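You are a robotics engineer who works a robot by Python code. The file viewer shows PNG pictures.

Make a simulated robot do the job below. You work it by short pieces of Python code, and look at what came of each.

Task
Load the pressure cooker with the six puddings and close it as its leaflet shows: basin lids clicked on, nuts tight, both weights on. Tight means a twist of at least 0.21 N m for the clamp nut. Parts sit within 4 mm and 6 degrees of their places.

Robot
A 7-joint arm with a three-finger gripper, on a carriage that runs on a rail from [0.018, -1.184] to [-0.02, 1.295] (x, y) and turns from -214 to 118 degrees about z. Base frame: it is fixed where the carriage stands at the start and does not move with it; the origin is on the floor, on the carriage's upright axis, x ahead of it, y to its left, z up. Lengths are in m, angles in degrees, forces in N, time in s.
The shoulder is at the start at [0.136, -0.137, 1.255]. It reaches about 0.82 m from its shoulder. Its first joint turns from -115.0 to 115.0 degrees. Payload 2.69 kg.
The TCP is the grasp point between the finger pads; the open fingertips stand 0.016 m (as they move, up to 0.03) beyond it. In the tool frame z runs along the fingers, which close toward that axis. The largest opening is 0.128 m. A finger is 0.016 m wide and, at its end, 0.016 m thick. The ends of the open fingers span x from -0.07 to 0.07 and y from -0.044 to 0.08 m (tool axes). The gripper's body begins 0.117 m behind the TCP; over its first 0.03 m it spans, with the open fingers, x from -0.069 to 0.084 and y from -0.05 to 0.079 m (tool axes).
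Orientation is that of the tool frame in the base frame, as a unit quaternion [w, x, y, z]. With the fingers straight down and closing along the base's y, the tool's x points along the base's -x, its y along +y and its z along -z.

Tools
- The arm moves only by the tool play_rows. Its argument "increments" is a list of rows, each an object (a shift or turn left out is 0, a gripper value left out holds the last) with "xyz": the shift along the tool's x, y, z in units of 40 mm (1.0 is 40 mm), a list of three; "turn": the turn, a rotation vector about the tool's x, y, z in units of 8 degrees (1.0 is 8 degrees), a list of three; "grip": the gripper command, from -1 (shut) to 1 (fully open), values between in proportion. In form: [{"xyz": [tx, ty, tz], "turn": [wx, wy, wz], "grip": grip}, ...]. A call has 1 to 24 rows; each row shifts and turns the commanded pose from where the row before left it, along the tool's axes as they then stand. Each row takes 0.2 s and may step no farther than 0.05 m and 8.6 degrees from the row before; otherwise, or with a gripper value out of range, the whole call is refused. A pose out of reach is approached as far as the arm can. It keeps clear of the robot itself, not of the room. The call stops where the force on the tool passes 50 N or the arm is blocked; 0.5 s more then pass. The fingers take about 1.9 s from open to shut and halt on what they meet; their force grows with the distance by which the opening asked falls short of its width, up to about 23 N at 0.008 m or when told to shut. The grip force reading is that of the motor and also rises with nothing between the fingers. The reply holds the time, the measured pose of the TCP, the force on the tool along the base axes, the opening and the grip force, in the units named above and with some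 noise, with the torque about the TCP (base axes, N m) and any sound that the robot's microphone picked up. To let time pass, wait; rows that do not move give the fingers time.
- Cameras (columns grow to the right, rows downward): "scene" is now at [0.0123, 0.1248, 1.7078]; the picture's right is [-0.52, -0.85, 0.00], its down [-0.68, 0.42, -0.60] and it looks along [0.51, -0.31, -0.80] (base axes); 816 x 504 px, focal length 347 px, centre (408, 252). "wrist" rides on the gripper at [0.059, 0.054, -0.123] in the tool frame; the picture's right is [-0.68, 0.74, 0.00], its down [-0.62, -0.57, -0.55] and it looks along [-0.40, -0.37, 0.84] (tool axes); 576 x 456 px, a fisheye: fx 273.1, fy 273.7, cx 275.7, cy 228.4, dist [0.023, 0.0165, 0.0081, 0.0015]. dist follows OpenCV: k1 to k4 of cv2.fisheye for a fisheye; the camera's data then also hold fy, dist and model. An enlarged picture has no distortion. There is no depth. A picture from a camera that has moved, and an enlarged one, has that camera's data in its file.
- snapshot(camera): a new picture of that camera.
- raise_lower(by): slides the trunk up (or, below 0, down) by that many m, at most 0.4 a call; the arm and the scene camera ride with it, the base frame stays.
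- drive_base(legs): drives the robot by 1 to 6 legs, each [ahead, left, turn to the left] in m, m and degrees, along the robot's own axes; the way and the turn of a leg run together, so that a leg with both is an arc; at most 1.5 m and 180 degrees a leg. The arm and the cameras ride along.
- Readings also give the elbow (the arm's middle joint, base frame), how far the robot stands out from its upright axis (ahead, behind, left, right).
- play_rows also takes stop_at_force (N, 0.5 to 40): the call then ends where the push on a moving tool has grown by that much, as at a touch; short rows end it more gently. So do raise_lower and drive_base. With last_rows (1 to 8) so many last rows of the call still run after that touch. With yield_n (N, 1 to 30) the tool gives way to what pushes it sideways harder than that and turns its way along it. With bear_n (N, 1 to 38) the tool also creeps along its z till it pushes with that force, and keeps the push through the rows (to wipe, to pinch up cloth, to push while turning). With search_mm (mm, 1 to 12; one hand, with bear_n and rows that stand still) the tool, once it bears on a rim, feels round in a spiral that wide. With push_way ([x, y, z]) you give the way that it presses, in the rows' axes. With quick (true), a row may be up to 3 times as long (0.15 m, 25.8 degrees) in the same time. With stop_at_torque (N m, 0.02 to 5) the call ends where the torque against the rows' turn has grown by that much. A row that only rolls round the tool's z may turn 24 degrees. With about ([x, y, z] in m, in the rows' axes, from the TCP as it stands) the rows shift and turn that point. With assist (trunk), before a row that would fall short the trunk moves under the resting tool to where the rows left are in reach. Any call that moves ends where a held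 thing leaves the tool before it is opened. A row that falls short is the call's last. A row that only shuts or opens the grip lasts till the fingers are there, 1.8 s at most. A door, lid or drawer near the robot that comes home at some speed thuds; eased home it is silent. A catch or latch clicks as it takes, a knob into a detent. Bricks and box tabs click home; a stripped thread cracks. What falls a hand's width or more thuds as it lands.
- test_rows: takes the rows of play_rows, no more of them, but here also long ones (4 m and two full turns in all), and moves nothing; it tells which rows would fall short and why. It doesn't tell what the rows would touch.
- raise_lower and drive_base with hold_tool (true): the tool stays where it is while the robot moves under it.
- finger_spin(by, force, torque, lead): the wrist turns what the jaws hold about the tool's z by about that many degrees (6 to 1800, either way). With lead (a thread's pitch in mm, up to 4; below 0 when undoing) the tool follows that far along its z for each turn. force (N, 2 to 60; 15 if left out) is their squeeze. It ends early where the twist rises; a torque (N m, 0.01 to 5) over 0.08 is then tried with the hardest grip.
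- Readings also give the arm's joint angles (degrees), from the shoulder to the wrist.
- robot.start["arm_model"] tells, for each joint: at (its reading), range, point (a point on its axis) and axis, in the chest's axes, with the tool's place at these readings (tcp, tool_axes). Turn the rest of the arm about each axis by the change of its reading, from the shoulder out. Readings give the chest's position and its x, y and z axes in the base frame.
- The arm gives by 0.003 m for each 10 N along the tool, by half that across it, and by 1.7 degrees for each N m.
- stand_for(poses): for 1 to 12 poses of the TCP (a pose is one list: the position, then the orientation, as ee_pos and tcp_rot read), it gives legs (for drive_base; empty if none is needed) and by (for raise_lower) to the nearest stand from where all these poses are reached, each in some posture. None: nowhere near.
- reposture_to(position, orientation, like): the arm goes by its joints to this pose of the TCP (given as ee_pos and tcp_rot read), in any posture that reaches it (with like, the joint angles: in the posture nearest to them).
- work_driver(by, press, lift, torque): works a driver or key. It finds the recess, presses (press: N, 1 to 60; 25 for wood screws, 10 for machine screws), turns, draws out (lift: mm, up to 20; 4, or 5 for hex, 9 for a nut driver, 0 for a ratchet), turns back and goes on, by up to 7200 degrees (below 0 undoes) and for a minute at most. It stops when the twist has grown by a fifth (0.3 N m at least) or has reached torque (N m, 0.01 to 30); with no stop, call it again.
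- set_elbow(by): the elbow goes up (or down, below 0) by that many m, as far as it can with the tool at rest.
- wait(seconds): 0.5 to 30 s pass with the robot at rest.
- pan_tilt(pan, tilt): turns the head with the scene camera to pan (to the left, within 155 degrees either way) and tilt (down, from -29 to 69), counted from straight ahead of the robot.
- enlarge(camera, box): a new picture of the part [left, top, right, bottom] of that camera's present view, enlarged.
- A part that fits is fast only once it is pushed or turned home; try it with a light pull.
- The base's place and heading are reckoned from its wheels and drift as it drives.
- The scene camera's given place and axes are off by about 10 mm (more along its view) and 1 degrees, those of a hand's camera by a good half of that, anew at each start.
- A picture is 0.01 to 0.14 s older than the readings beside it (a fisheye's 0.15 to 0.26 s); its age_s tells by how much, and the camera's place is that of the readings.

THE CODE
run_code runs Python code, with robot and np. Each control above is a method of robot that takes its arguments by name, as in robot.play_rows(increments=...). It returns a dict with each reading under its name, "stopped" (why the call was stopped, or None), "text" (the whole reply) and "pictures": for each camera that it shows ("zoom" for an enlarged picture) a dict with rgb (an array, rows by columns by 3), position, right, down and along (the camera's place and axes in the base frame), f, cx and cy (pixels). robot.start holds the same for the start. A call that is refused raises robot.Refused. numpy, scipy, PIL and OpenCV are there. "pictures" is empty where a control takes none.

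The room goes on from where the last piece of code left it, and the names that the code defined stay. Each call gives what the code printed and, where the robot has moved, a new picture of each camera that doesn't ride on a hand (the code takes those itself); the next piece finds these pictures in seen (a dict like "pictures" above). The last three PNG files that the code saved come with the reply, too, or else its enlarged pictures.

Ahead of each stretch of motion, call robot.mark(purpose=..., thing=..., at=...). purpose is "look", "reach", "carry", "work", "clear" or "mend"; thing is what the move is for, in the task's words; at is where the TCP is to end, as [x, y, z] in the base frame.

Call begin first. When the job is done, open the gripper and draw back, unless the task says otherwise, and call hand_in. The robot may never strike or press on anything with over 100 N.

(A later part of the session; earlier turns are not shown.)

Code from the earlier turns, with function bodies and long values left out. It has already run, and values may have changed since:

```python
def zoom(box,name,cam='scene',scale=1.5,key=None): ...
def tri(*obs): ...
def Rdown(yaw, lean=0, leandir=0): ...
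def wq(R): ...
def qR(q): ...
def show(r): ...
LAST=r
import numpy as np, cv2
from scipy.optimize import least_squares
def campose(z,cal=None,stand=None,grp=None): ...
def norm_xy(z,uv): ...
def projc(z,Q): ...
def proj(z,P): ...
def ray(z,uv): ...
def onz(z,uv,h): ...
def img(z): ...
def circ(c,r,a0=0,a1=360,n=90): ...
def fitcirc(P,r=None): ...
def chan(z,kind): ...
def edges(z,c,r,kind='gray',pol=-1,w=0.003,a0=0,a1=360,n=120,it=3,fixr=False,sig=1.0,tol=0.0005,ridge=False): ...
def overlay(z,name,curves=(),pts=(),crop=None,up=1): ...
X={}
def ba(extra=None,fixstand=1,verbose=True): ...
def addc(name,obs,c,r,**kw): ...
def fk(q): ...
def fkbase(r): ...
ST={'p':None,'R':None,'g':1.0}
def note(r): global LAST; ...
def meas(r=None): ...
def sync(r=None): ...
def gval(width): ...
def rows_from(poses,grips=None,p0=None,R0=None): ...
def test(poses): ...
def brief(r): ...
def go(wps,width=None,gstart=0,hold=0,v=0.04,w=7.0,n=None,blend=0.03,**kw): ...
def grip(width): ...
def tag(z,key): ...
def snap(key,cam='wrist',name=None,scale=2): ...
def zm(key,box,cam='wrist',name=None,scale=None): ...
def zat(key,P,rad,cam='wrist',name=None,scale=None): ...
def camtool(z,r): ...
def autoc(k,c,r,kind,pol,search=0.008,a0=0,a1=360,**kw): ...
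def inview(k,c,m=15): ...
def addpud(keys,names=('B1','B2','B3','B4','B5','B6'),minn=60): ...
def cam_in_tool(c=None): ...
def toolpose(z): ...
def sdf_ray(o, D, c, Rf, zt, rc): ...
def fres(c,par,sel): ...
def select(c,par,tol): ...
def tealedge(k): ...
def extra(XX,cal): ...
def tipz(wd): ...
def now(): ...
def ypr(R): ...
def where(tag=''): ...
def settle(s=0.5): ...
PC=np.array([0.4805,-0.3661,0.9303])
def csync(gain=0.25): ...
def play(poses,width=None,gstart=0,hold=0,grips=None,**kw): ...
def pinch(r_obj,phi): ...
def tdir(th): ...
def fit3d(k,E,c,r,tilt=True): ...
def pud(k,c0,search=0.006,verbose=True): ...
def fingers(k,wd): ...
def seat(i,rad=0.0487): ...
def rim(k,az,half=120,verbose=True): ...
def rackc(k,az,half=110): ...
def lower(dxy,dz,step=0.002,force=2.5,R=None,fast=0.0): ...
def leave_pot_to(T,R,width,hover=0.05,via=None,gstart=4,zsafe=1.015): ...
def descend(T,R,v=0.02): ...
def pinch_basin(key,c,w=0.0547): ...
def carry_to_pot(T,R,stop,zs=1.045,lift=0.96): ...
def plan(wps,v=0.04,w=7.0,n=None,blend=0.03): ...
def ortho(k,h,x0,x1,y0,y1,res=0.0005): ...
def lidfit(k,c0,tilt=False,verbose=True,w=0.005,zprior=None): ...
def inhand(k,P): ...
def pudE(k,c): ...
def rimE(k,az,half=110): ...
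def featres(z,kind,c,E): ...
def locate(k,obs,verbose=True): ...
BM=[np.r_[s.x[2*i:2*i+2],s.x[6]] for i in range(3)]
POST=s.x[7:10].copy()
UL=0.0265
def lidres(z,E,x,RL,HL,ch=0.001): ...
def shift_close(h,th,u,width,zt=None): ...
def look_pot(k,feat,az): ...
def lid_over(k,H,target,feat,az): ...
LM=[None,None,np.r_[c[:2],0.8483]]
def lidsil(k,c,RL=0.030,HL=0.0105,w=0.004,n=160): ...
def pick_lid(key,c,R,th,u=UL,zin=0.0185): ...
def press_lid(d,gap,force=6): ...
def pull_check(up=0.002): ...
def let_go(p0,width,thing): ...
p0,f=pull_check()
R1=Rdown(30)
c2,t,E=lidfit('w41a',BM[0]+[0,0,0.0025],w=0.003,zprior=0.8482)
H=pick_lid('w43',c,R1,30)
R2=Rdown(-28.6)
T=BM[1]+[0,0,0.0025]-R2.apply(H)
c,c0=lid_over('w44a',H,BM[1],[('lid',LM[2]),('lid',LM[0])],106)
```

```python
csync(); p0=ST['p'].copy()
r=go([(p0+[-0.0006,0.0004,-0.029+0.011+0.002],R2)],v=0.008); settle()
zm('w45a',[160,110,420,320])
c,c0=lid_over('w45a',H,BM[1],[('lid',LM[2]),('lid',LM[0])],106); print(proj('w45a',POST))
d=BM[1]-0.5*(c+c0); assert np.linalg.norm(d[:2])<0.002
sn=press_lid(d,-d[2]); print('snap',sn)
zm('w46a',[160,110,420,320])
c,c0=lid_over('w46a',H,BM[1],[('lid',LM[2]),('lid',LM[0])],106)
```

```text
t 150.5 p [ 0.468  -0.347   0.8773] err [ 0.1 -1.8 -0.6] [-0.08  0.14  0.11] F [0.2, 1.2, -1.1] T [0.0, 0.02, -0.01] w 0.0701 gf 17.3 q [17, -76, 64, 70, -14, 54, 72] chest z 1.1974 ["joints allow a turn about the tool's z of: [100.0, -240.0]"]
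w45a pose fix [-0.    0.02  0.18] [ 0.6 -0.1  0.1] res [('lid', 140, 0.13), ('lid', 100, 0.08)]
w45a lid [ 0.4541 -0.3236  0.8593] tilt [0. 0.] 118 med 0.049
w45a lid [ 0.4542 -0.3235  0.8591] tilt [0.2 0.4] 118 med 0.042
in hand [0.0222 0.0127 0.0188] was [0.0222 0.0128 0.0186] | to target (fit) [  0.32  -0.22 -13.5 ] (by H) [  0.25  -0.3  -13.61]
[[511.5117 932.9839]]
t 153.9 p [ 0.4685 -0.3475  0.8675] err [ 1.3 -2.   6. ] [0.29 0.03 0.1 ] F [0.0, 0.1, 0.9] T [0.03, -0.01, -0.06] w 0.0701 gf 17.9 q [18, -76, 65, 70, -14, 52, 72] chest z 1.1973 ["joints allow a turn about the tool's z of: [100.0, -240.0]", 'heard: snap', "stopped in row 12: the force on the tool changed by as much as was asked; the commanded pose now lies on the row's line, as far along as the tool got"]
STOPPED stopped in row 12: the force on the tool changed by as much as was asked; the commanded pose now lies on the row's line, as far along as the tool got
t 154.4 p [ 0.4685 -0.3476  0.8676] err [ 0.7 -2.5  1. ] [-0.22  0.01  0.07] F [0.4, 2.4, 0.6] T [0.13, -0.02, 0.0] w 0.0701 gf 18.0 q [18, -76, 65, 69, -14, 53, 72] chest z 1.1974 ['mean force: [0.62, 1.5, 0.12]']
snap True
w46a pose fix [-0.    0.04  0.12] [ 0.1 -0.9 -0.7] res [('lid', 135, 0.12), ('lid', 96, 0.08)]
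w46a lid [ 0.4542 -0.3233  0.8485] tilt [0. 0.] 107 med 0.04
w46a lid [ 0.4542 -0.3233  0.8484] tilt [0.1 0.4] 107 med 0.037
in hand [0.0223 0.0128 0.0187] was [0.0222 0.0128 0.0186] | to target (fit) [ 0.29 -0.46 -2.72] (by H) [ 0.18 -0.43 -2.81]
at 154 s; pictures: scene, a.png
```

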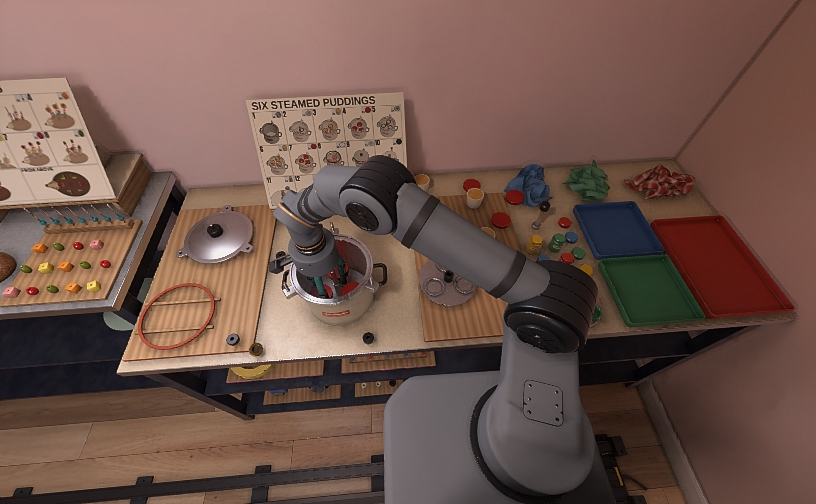

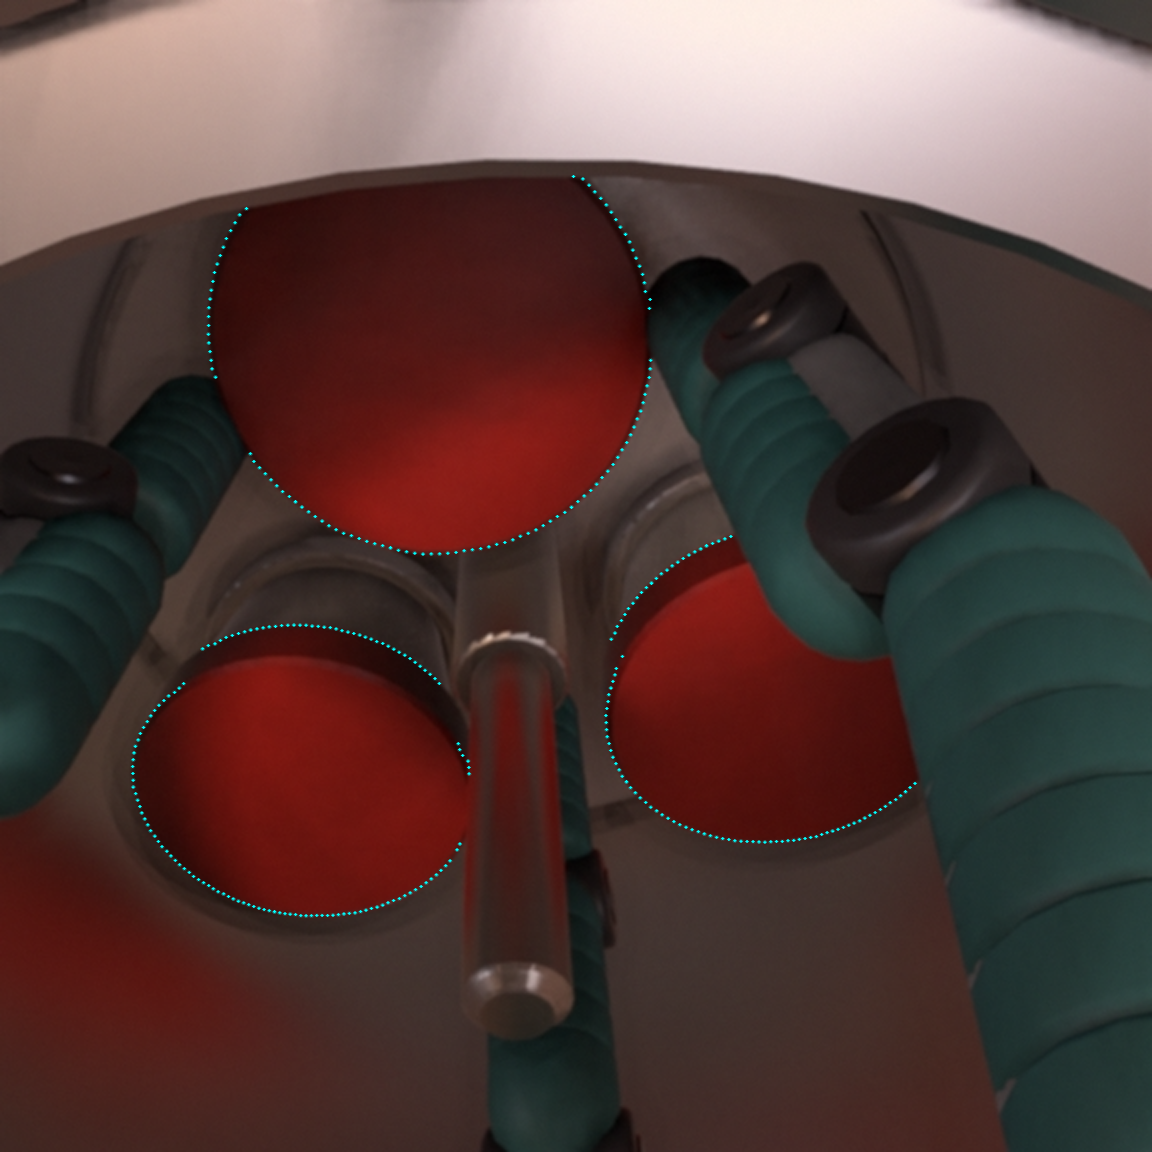

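```python
LM[1]=c.copy()
p0,f=pull_check(); assert f<-0.55
let_go(p0-[0,0,0.0002],0.081,'basin lid'); settle()
zm('w47a',[160,110,420,320])
R1=Rdown(-29); T=np.array([0.5034,-0.6672,0.8395])
robot.mark(purpose='reach',thing='upper rack',at=T.tolist())
leave_pot_to(T,R1,0.046,hover=0.055,via=[0.495,-0.54,1.015])
settle(); where()
zat('w48a',[0.5034,-0.6672,0.815],0.095,name='a.png')
zat('w48b',[0.5034,-0.6672,0.825],0.03,name='b.png');
```

```text
t 155.1 p [ 0.4686 -0.3484  0.8693] err [ 0.8 -3.3  0.7] [-0.44  0.06  0.18] F [0.4, 0.3, -1.1] T [-0.02, -0.02, -0.05] w 0.0701 gf 17.3 q [17, -75, 65, 70, -14, 53, 72] chest z 1.1974 ["joints allow a turn about the tool's z of: [100.0, -240.0]"]
pull: mean force [0.04, 0.04, -1.47] (basin + lid weigh about 1.1 N)
t 157.3 p [ 0.4683 -0.3481  0.8661] err [ 0.5 -3.  -0.3] [-0.31  0.14  0.21] F [-0.1, 0.0, 0.3] T [0.0, 0.0, 0.01] w 0.0813 gf 0.1 q [17, -75, 65, 69, -14, 53, 72] chest z 1.1974 ['mean force: [-0.03, 0.02, -0.29]', "joints allow a turn about the tool's z of: [100.0, -240.0]"]
15 every row is in reach
t 161.2 p [ 0.5035 -0.67    0.8951] err [ 0.1 -2.8  0.6] [-0.19  0.17  0.15] F [-0.2, 0.1, -0.1] T [-0.04, 0.01, -0.03] w 0.0459 gf 0.0 q [56, -81, 49, 103, -9, 33, 45] chest z 1.1976 ["joints allow a turn about the tool's z of: [130.0, -210.0]"]
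 cam pose [ 0.5028 -0.6685  0.8958] yaw,lean x,y [-29.01  -0.1   -0.3 ] err mm [-0.6 -1.3  1.3] [-0.3   0.1  -0.01]
at 162 s; pictures: scene, a.png, b.png
```

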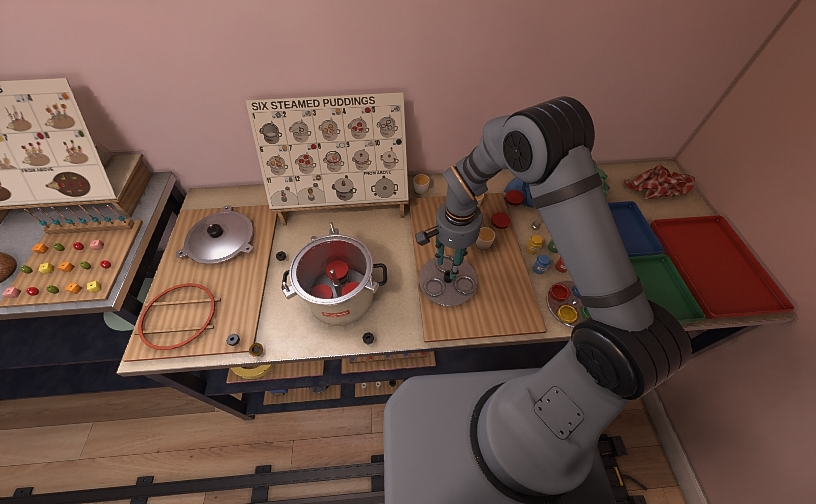

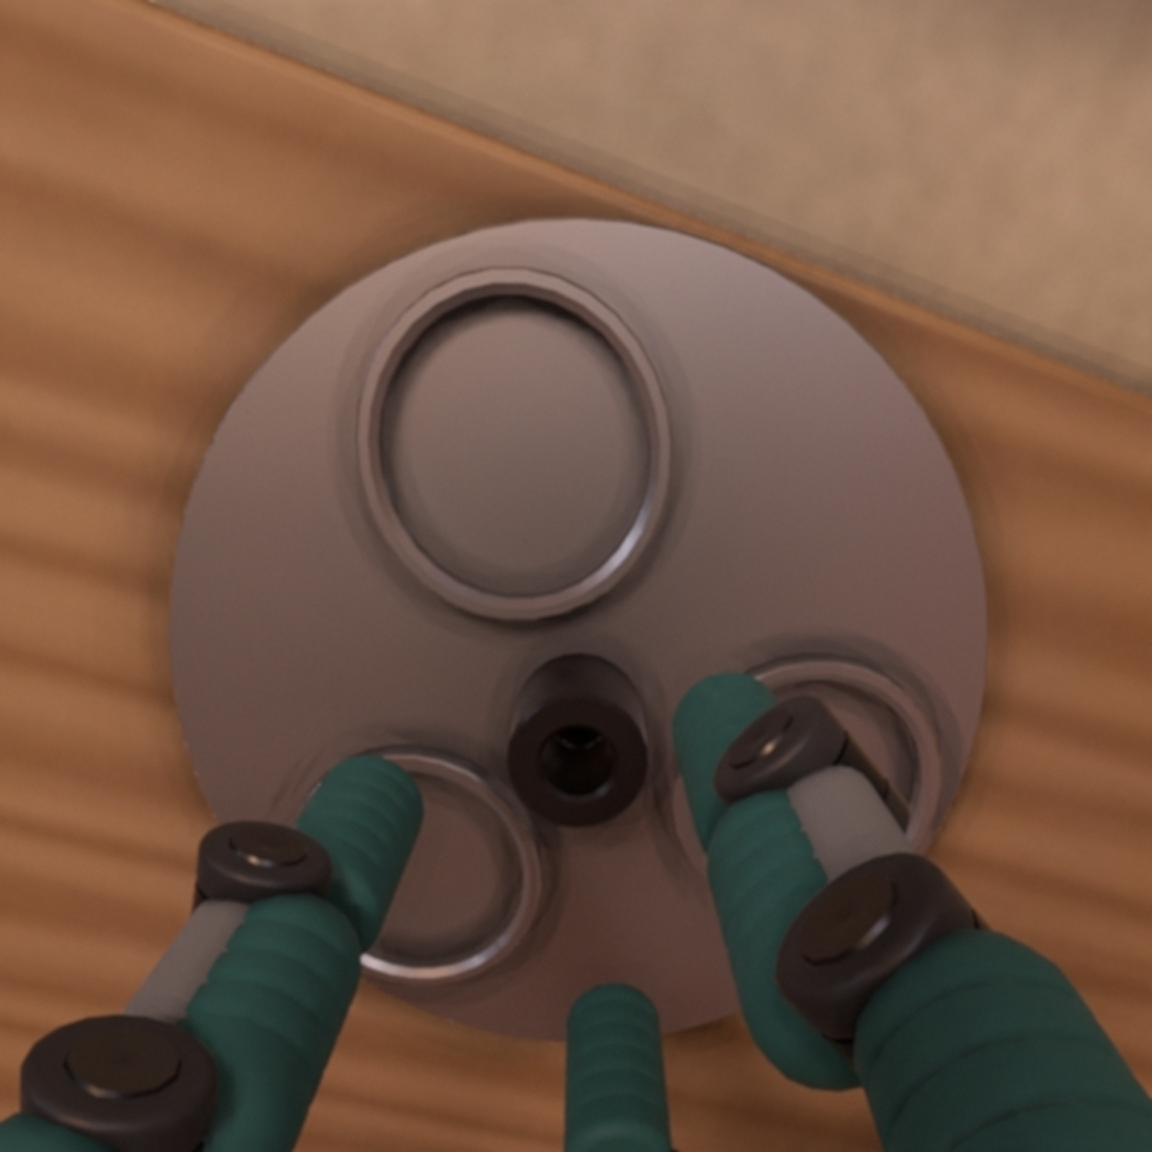

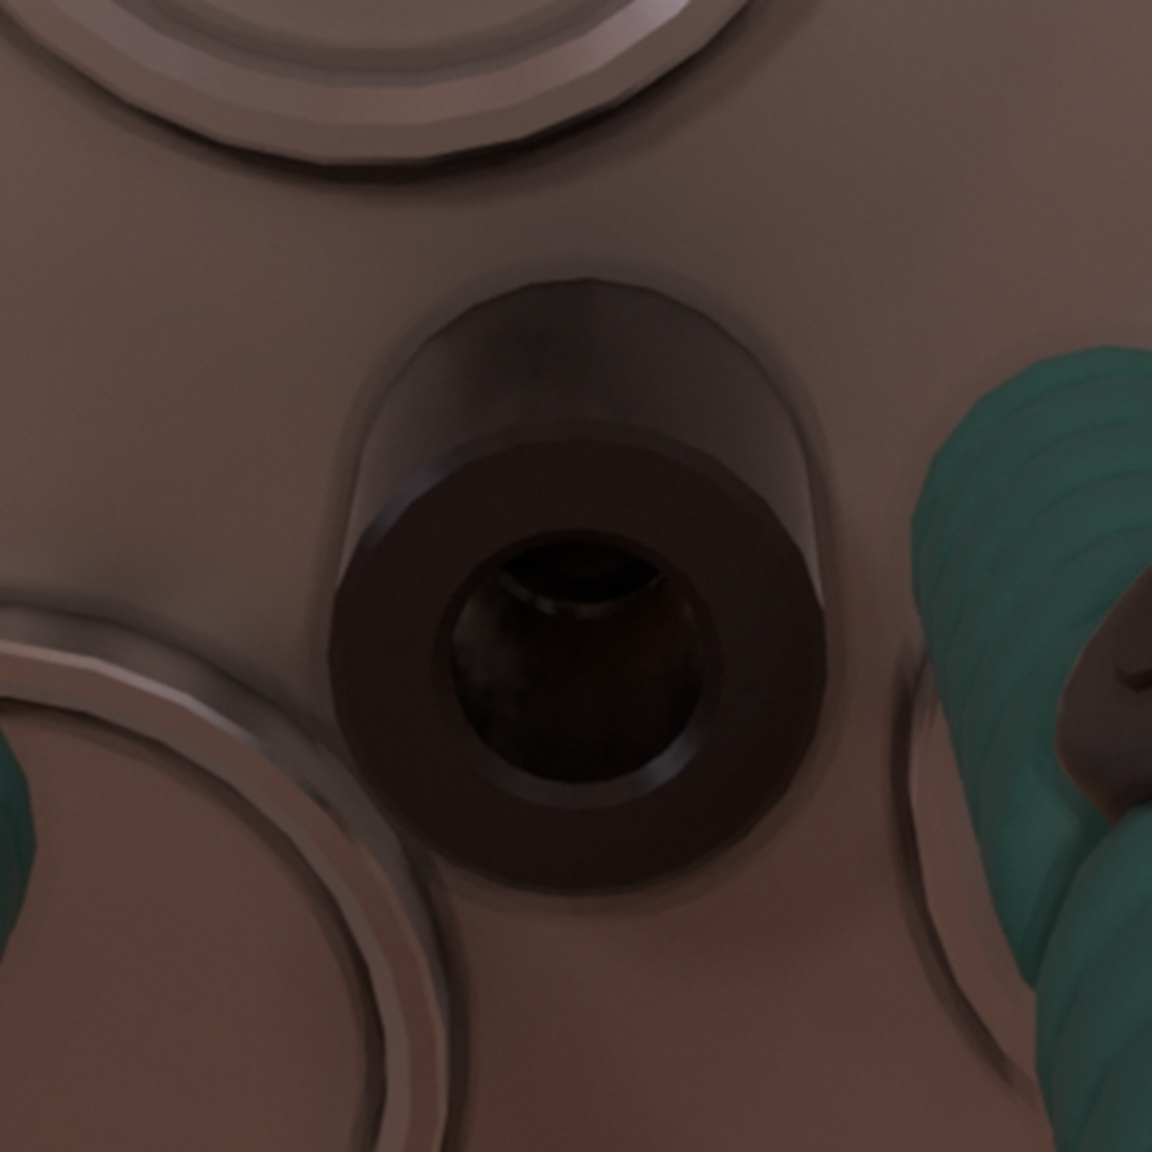

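```python
look_pot('w47a',[('lid',LM[2]),('lid',LM[0])],106)
c2,t,E=lidfit('w47a',BM[1]+[0,0,0.0025],w=0.003); print((c2-BM[1])*1000); LM[1]=c2.copy()
o=autoc('w48a',[0.5034,-0.6672,0.803],0.0812,'orange',+1,search=0.004); print(o[0],o[1],len(o[2]),o[3]); C,t,e=fit3d('w48a',o[2],o[0],0.0812); print('plate',C,t,e)
o=autoc('w48b',[0.5034,-0.6672,0.830],0.0128,'gray',+1,search=0.003,a0=190,a1=380); print('hub',o[0],o[1],len(o[2]),o[3])
P=onz('w48b',np.array([[451,655],[704,655],[578,783],[578,541]]),0.830); print(P,np.linalg.norm(P[0]-P[1]))
print(tri(('w48b',(578,664)),('s1g',(639,345)),('s0b',(738,555))))
overlay('w48a','a.png',curves=[circ(np.r_[C[:2]+0.0487*tdir(0.9+120*i)[:2],C[2]+0.006],rr) for i in range(3) for rr in (0.0243,0.0272)]+[circ(C,0.0812,n=200)]);
```

```text
w47a pose fix [ 0.05 -0.01 -0.25] [ 0.2  0.1 -1.3] res [('lid', 135, 0.09), ('lid', 125, 0.08)]
w47a lid [ 0.4539 -0.3232  0.8485] tilt [0. 0.] 122 med 0.04
[-0.5807  0.6091  2.7597]
[ 0.5028 -0.6672  0.803 ] 0.08228203933000557 95 0.00011007422439658632
plate [ 0.5024 -0.6663  0.8057] [-0.5668  0.0747] 0.09214885642483406
hub [ 0.5028 -0.6671  0.83  ] 0.012982788535826779 115 3.316140845466796e-05
[[ 0.4964 -0.6685  0.83  ]
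 [ 0.5089 -0.6644  0.83  ]
 [ 0.5048 -0.6732  0.83  ]
 [ 0.5008 -0.6607  0.83  ]] 0.013167409862954296
(array([ 0.5027, -0.667 ,  0.8296]), array([0.0002, 0.0002, 0.0003]))
at 162 s; pictures: a.png
```

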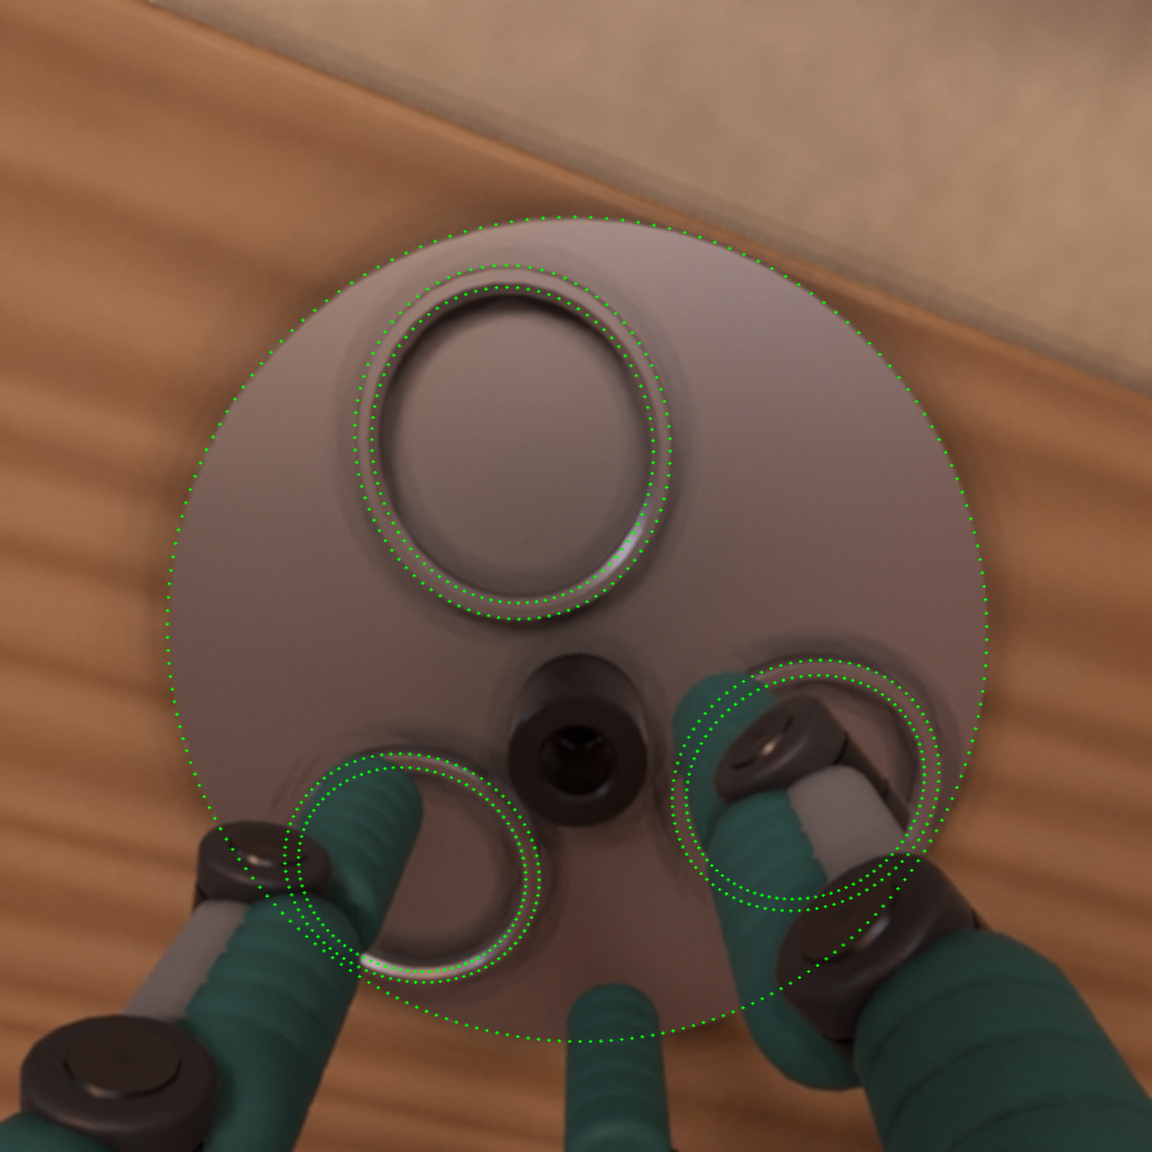

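```python
T=np.array([0.5028,-0.6671,0.8385])
descend(T,R1); r=grip(0.012); settle(); brief(LAST); p,R=where()
zat('w49a',[0.5028,-0.6672,0.825],0.03)
o=autoc('w49a',[0.5028,-0.6671,0.830],0.0128,'gray',+1,search=0.003,a0=70,a1=150); print('hub',o[0],o[1],len(o[2]),o[3])
HU=np.array([0,0,p[2]-0.830])
robot.mark(purpose='carry',thing='upper rack',at=[POST[0],POST[1],0.90])
R2=Rdown(-28.9)
p,R=carry_to_pot(np.r_[POST[:2],0],R2,0.972,zs=1.035,lift=0.98); brief(LAST)
zm('w50a',[60,0,470,330],name='a.png')
zat('w50b',p+[0,0,-0.012],0.03,name='b.png')
zm('s50a',[275,215,395,320],cam='scene',name='c.png');
```

```text
t 163.1 p [ 0.5037 -0.6669  0.836 ] err [ 0.9  0.2 -2.5] [-0.19  0.17  0.15] F [-0.1, 0.1, 0.0] T [-0.01, -0.03, -0.02] w 0.0459 gf 0.1 q [58, -83, 59, 99, -7, 26, 48] chest z 1.2003 ["joints allow a turn about the tool's z of: [130.0, -220.0]"]
t 164.1 p [ 0.5039 -0.6668  0.8361] err [ 1.1  0.3 -2.4] [-0.19  0.17  0.15] F [-0.9, -1.2, 0.6] T [0.01, 0.02, 0.05] w 0.0257 gf 22.9 q [58, -83, 59, 99, -7, 26, 47] chest z 1.2003 ['mean force: [-0.01, 0.18, -0.09]', "joints allow a turn about the tool's z of: [130.0, -220.0]"]
t 164.6 p [ 0.5038 -0.6668  0.8361] err [ 1.   0.3 -2.4] [-0.19  0.17  0.15] F [0.3, 0.2, -0.3] T [0.02, 0.03, 0.02] w 0.0257 gf 22.3 q [58, -83, 59, 99, -7, 26, 47] chest z 1.2003 ['mean force: [0.11, -0.23, 0.31]']
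 cam pose [ 0.5026 -0.666   0.8363] yaw,lean x,y [-28.98  -0.1   -0.32] err mm [-0.2  1.1 -2.2] [-0.32  0.1   0.02]
hub [ 0.5025 -0.6661  0.83  ] 0.012148564542818365 110 3.032642943483297e-05
17 every row is in reach
t 168.3 p [ 0.4801 -0.3663  0.9716] err [ 0.8 -2.1 -0.4] [ 0.11 -0.03 -0.06] F [0.2, 0.9, -1.9] T [0.03, 0.02, 0.03] w 0.0257 gf 22.6 q [18, -73, 51, 74, -18, 65, 66] chest z 1.2005 ["joints allow a turn about the tool's z of: [110.0, -230.0]"]
 cam pose [ 0.4795 -0.3652  0.9721] yaw,lean x,y [-29.    -0.19  -0.03] err mm [ 0.2 -1.   0.1] [-0.03  0.19 -0.1 ]
t 168.8 p [ 0.4801 -0.3664  0.9718] err [ 0.8 -2.2 -0.2] [ 0.11 -0.03 -0.06] F [0.5, -0.2, -1.7] T [0.0, -0.01, -0.03] w 0.0257 gf 22.4 q [18, -73, 51, 74, -18, 65, 66] chest z 1.2005 ['mean force: [-0.26, -0.13, -1.81]']
at 169 s; pictures: scene, a.png, b.png, c.png
```

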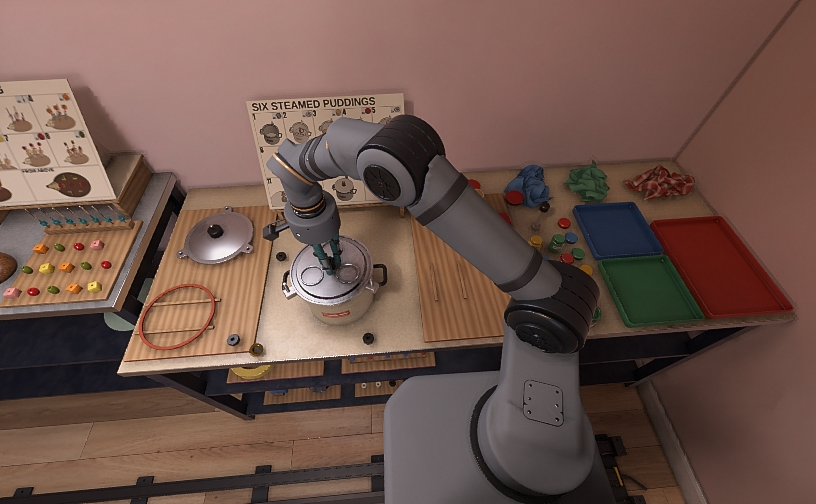

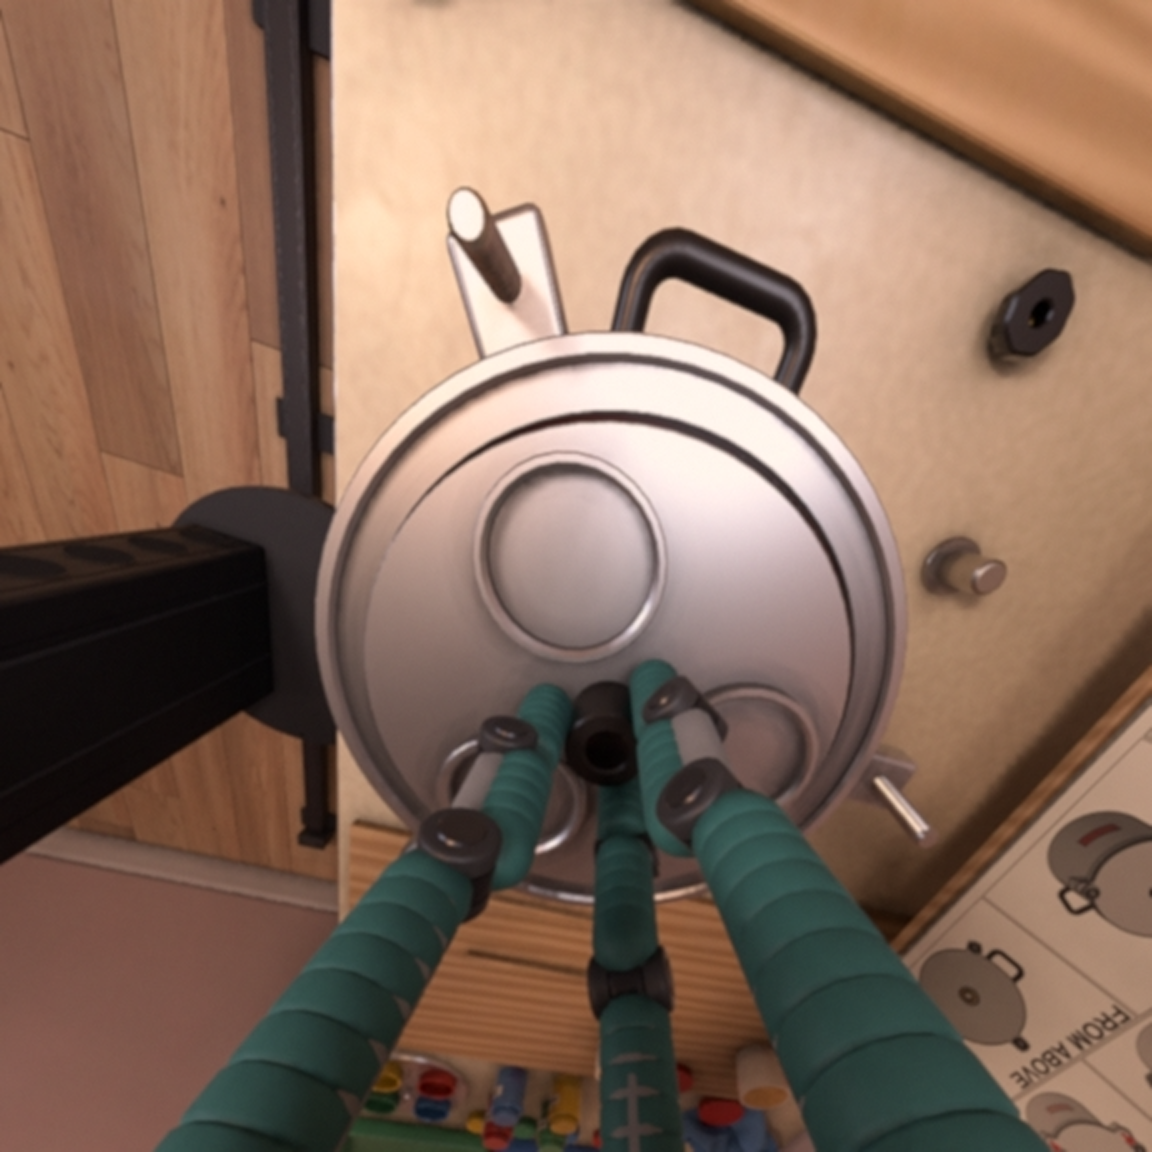

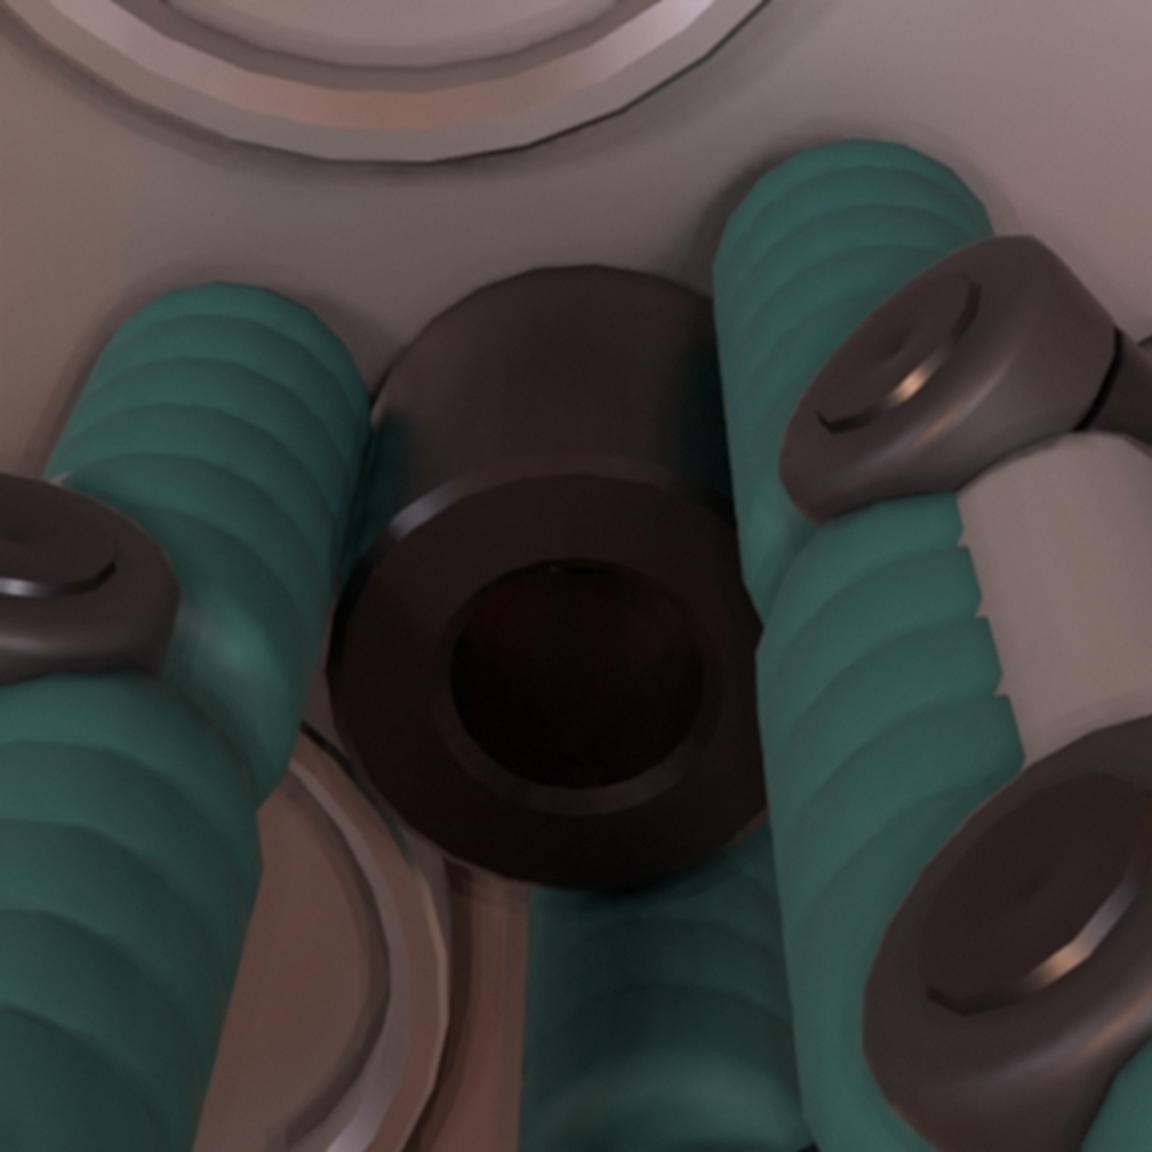

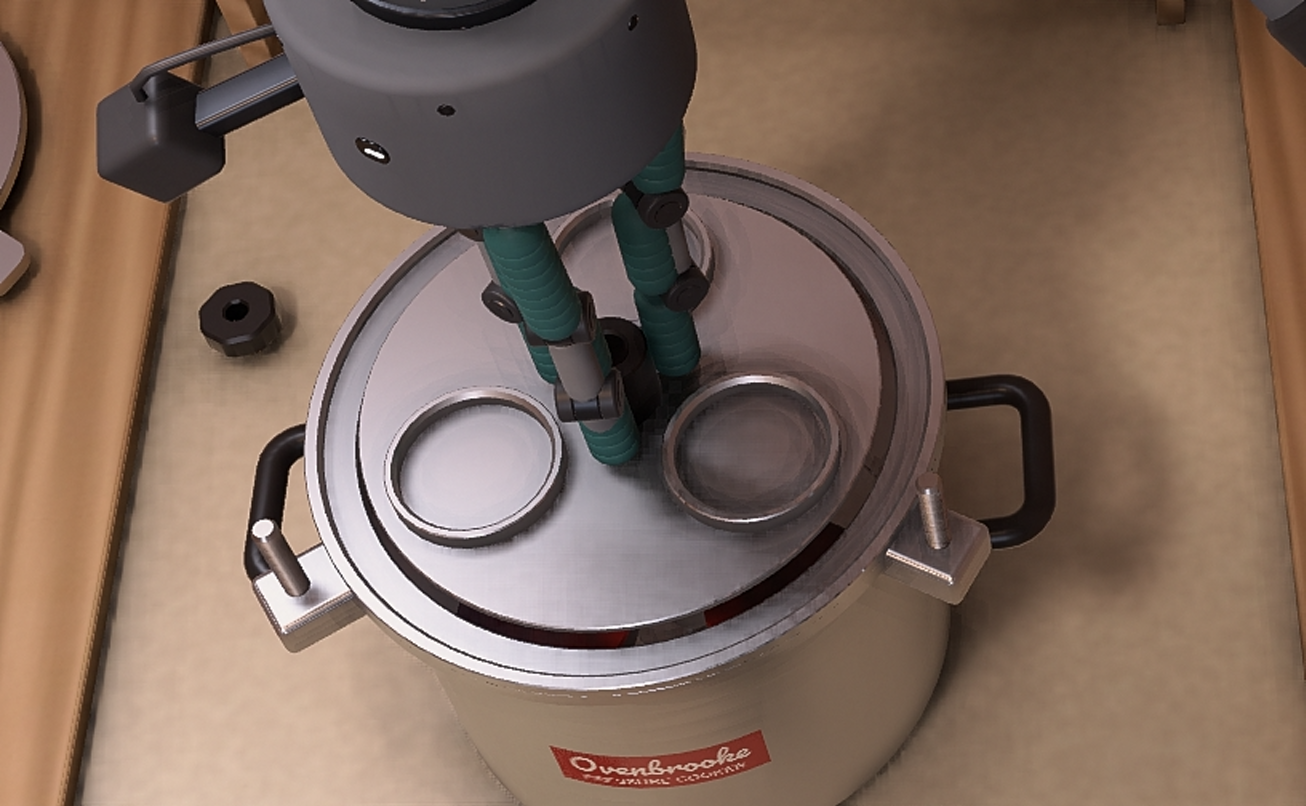

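```python
# studs in the pot model's frame, from the pictures already tied to it
st_=tri(('w24a',(391,200)),('w6a',(886,730)),('s1c',(309,466))); print('studL',st_,X['studL'],onz('w24a',(391,200),0.9667))
print('here',onz('w50a',(467,214),0.9667),onz('w50a',(924,836),0.9667),X['studB'])
for k in ['w24a','w50a']:
    o=autoc(k,[PC[0],PC[1],0.9345],0.1005,'orange',+1,search=0.003,a0=20,a1=200,n=200); print(k,'lip',o[0],o[1],len(o[2]),o[3])
    o=autoc(k,[PC[0],PC[1],0.9303],0.0853,'gray',+1,search=0.003,a0=30,a1=150,n=200,fixr=True); print(k,'inner',o[0],o[1],len(o[2]),o[3])
zt=p[2]-HU[2]
o=autoc('w50b',[p[0],p[1],zt-0.001],0.0065,'gray',+1,search=0.002); print('bore',o[0],o[1],len(o[2]),o[3],p)
o=autoc('w50a',[p[0],p[1],zt-0.026],0.0812,'gray',-1,search=0.003,a0=30,a1=160,fixr=True); print('plate',o[0],o[1],len(o[2]),o[3],p)
```

```text
studL (array([ 0.423 , -0.2696,  0.9675]), array([0.0001, 0.0001, 0.0001])) [ 0.423  -0.2692  0.9666] [ 0.4228 -0.2696  0.9667]
here [ 0.4235 -0.2687  0.9667] [ 0.5904 -0.3621  0.9667] [ 0.5931 -0.3645  0.9667]
w24a lip [ 0.4802 -0.366   0.9345] 0.09991790082218442 195 0.00013274293684082533
Traceback (most recent call last):
  File "code70", line 7, in <module>
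    o=autoc(k,[PC[0],PC[1],0.9303],0.0853,'gray',+1,search=0.003,a0=30,a1=150,n=200,fixr=True); print(k,'inner',o[0],o[1],len(o[2]),o[3])
  File "code17", line 11, in autoc
    return edges(z,c+O[j],r,kind,pol,w=0.0015,a0=a0,a1=a1,**kw)+(s[j],)
           ~~~~~^^^^^^^^^^^^^^^^^^^^^^^^^^^^^^^^^^^^^^^^^^^^^^^
ValueError: Initial guess is outside of provided bounds
at 169 s; pictures: none, as the robot has not moved
```

```python
_fitcirc=fitcirc
def fitcirc(P,r=None,c0=None):
    if r is None: return _fitcirc(P)
    x,_=_fitcirc(P); f=lambda x:np.hypot(P[:,0]-x[0],P[:,1]-x[1])-r
    s=least_squares(f,x[:2],loss='cauchy',f_scale=0.0002,x_scale=0.01); return np.r_[s.x,r],f(s.x)
def _fitcirc(P):
    A=np.c_[2*P[:,:2],np.ones(len(P))]; m=P[:,:2].mean(0); A[:,:2]-=2*m
    q=np.linalg.lstsq(A,((P[:,:2]-m)**2).sum(1),rcond=None)[0]; x0=[q[0]+m[0],q[1]+m[1],np.sqrt(q[2]+q[0]**2+q[1]**2)]
    f=lambda x:np.hypot(P[:,0]-x[0],P[:,1]-x[1])-x[2]
    s=least_squares(f,x0,loss='cauchy',f_scale=0.0002,x_scale=0.01); return s.x,f(s.x)
for k in ['w24a','w50a']:
    o=autoc(k,[PC[0],PC[1],0.9345],0.1002,'orange',+1,search=0.003,a0=20,a1=200,n=200); print(k,'lip',o[0],o[1],len(o[2]),o[3]); El=o[2]
    o=autoc(k,[PC[0],PC[1],0.9303],0.0853,'gray',+1,search=0.003,a0=40,a1=150,n=200,fixr=True); print(k,'inner',o[0],o[1],len(o[2]),o[3]); Ei=o[2]
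zt=p[2]-HU[2]
o=autoc('w50b',[p[0],p[1],zt-0.001],0.0065,'gray',+1,search=0.002); print('bore',o[0],o[1],len(o[2]),o[3],p)
o=autoc('w50a',[p[0],p[1],zt-0.026],0.0812,'gray',-1,search=0.003,a0=40,a1=150,fixr=True); print('plate',o[0],o[1],len(o[2]),o[3],p)
overlay('w50a','a.png',pts=[El,Ei,o[2]],crop=[280,150,960,900],up=1.5);
```

```text
w24a lip [ 0.4802 -0.366   0.9345] 0.09991785008688148 195 0.00013275656463525298
w24a inner [ 0.4805 -0.3659  0.9303] 0.0853 200 3.1150946054533946e-05
w50a lip [ 0.4808 -0.3656  0.9345] 0.10017140152772712 187 0.00013692642093800222
w50a inner [ 0.4808 -0.3654  0.9303] 0.0853 200 2.7579279247867683e-05
bore [ 0.4792 -0.3649  0.9648] 0.006761709740435263 120 9.485156774010316e-05 [ 0.4795 -0.3652  0.9721]
plate [ 0.4793 -0.3647  0.9398] 0.0812 120 4.902654299659276e-05 [ 0.4795 -0.3652  0.9721]
at 169 s; pictures: a.png
```

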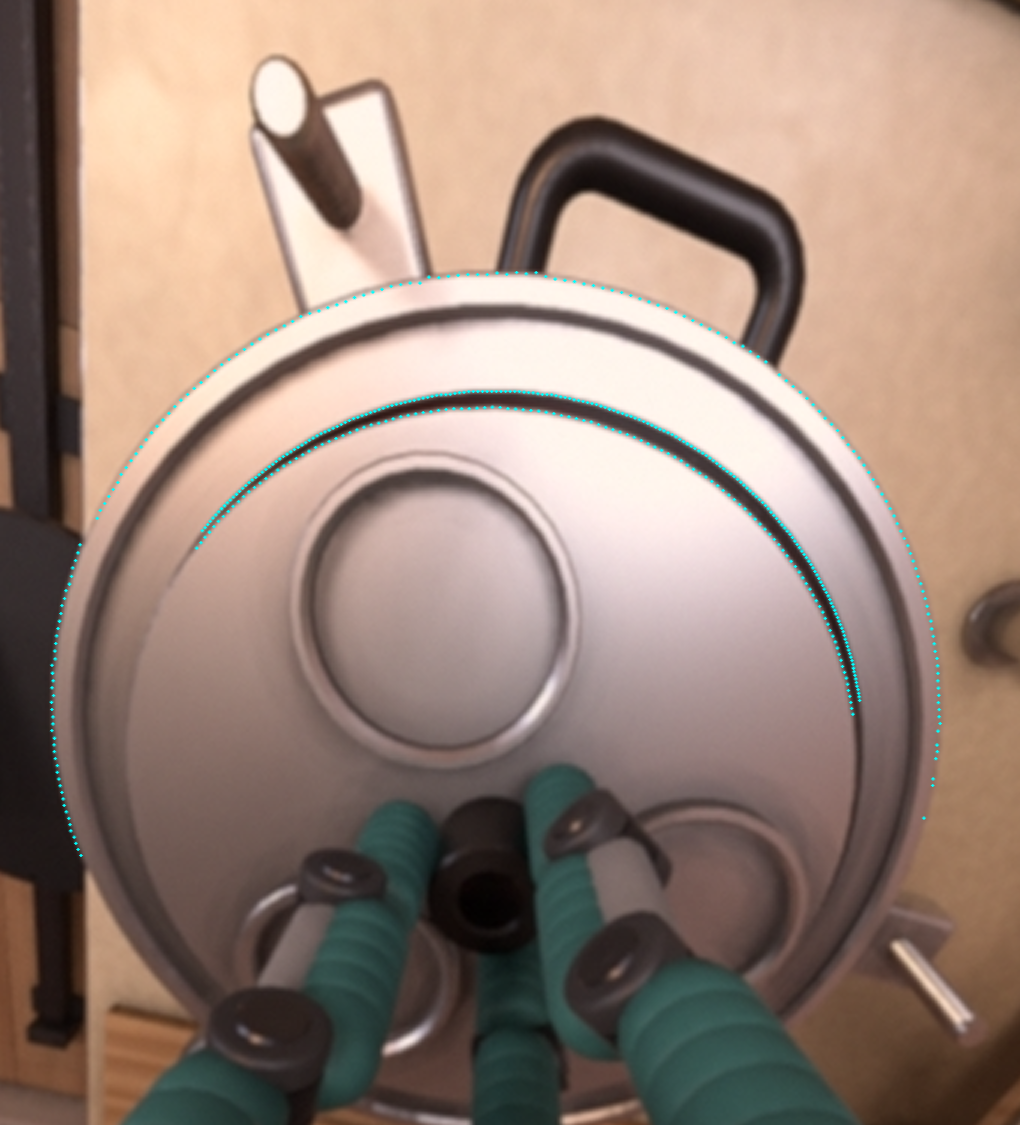

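```python
csync()
r=lower([0.0004,0.0011],0.036,step=0.003,fast=0.015,force=3); settle(); brief(LAST); p,R=where()
zm('w51a',[60,0,470,330],name='a.png')
o=autoc('w51a',[PC[0],PC[1],0.9303],0.0853,'gray',+1,search=0.003,a0=20,a1=190,n=200,fixr=True); print('inner',o[0],o[1],len(o[2]),o[3]); off=o[0]-PC; print('hub in model',p-off,POST)
```

```text
t 171.2 p [ 0.4806 -0.3651  0.936 ] err [ 0.7 -1.  -0.1] [ 0.12 -0.08 -0.04] F [0.9, -0.7, -2.6] T [-0.01, -0.02, 0.02] w 0.0257 gf 22.6 q [19, -75, 56, 72, -16, 61, 68] chest z 1.1977 ["joints allow a turn about the tool's z of: [100.0, -240.0]"]
t 171.7 p [ 0.4805 -0.3652  0.9362] err [ 0.6 -1.1  0.1] [ 0.12 -0.08 -0.04] F [0.4, 1.0, -1.9] T [-0.04, 0.01, -0.02] w 0.0257 gf 22.9 q [19, -75, 56, 72, -16, 61, 68] chest z 1.1977 ['mean force: [-0.02, 0.05, -1.69]']
 cam pose [ 0.4784 -0.3643  0.9369] yaw,lean x,y [-28.97  -0.15  -0.02] err mm [-1.5 -0.2  0.8] [-0.01  0.1  -0.04]
inner [ 0.4797 -0.3656  0.9303] 0.0853 170 0.0001237148351957637
hub in model [ 0.4792 -0.3648  0.9369] [ 0.4793 -0.3642  0.9177]
at 172 s; pictures: scene, a.png
```

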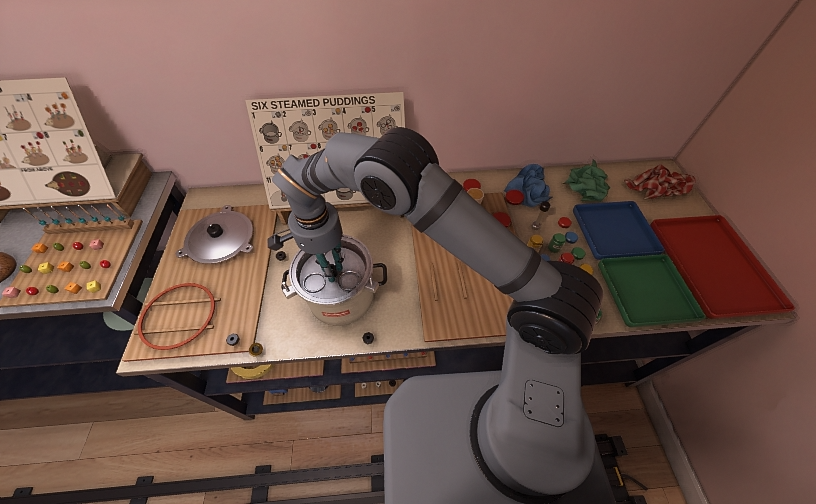

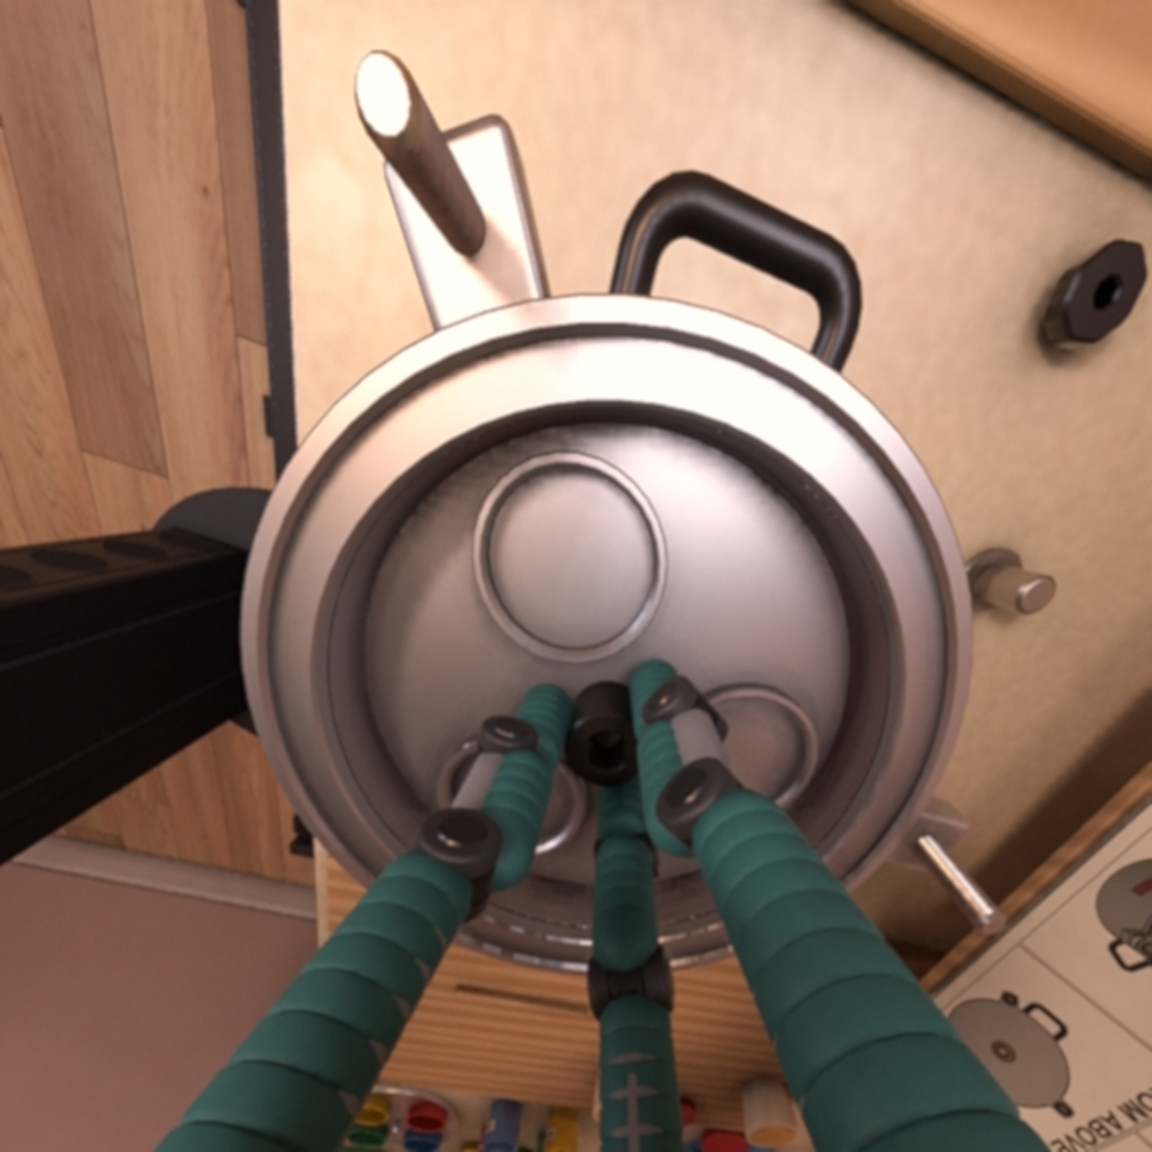

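```python
csync()
r=lower([0.0002,0.0],0.048,step=0.002,fast=0.03,force=3.5); settle(); brief(LAST); p,R=where()
zm('w52a',[60,0,470,330],name='a.png')
o=autoc('w52a',[PC[0],PC[1],0.9303],0.0853,'gray',+1,search=0.003,a0=20,a1=190,n=200,fixr=True); print('inner',o[0],o[1],len(o[2]),o[3]); off=o[0]-PC; print('hub in model',p-off,POST)
```

```text
t 175.1 p [ 0.4808 -0.365   0.894 ] err [ 2.2 -0.7  5.1] [ 0.12 -0.1  -0.03] F [-1.0, -1.2, 0.2] T [-0.04, -0.01, -0.01] w 0.0257 gf 22.7 q [20, -75, 61, 72, -15, 55, 70] chest z 1.1977 ["joints allow a turn about the tool's z of: [100.0, -240.0]", "stopped in row 15: the force on the tool changed by as much as was asked; the commanded pose now lies on the row's line, as far along as the tool got"]
STOPPED stopped in row 15: the force on the tool changed by as much as was asked; the commanded pose now lies on the row's line, as far along as the tool got
t 175.6 p [ 0.4808 -0.365   0.894 ] err [ 1.2 -2.  -0.9] [ 0.09 -0.12 -0.  ] F [-0.6, -0.3, 0.3] T [-0.02, -0.02, 0.0] w 0.0257 gf 22.8 q [20, -75, 61, 72, -15, 55, 70] chest z 1.1977 ['mean force: [0.11, -0.1, 0.58]']
 cam pose [ 0.4796 -0.363   0.8949] yaw,lean x,y [-28.98  -0.11   0.05] err mm [-0. -0.  0.] [ 0.02  0.03 -0.02]
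inner [ 0.4805 -0.3642  0.9303] 0.0853 150 0.00015266321882399098
hub in model [ 0.4796 -0.3649  0.8949] [ 0.4793 -0.3642  0.9177]
at 176 s; pictures: scene, a.png
```

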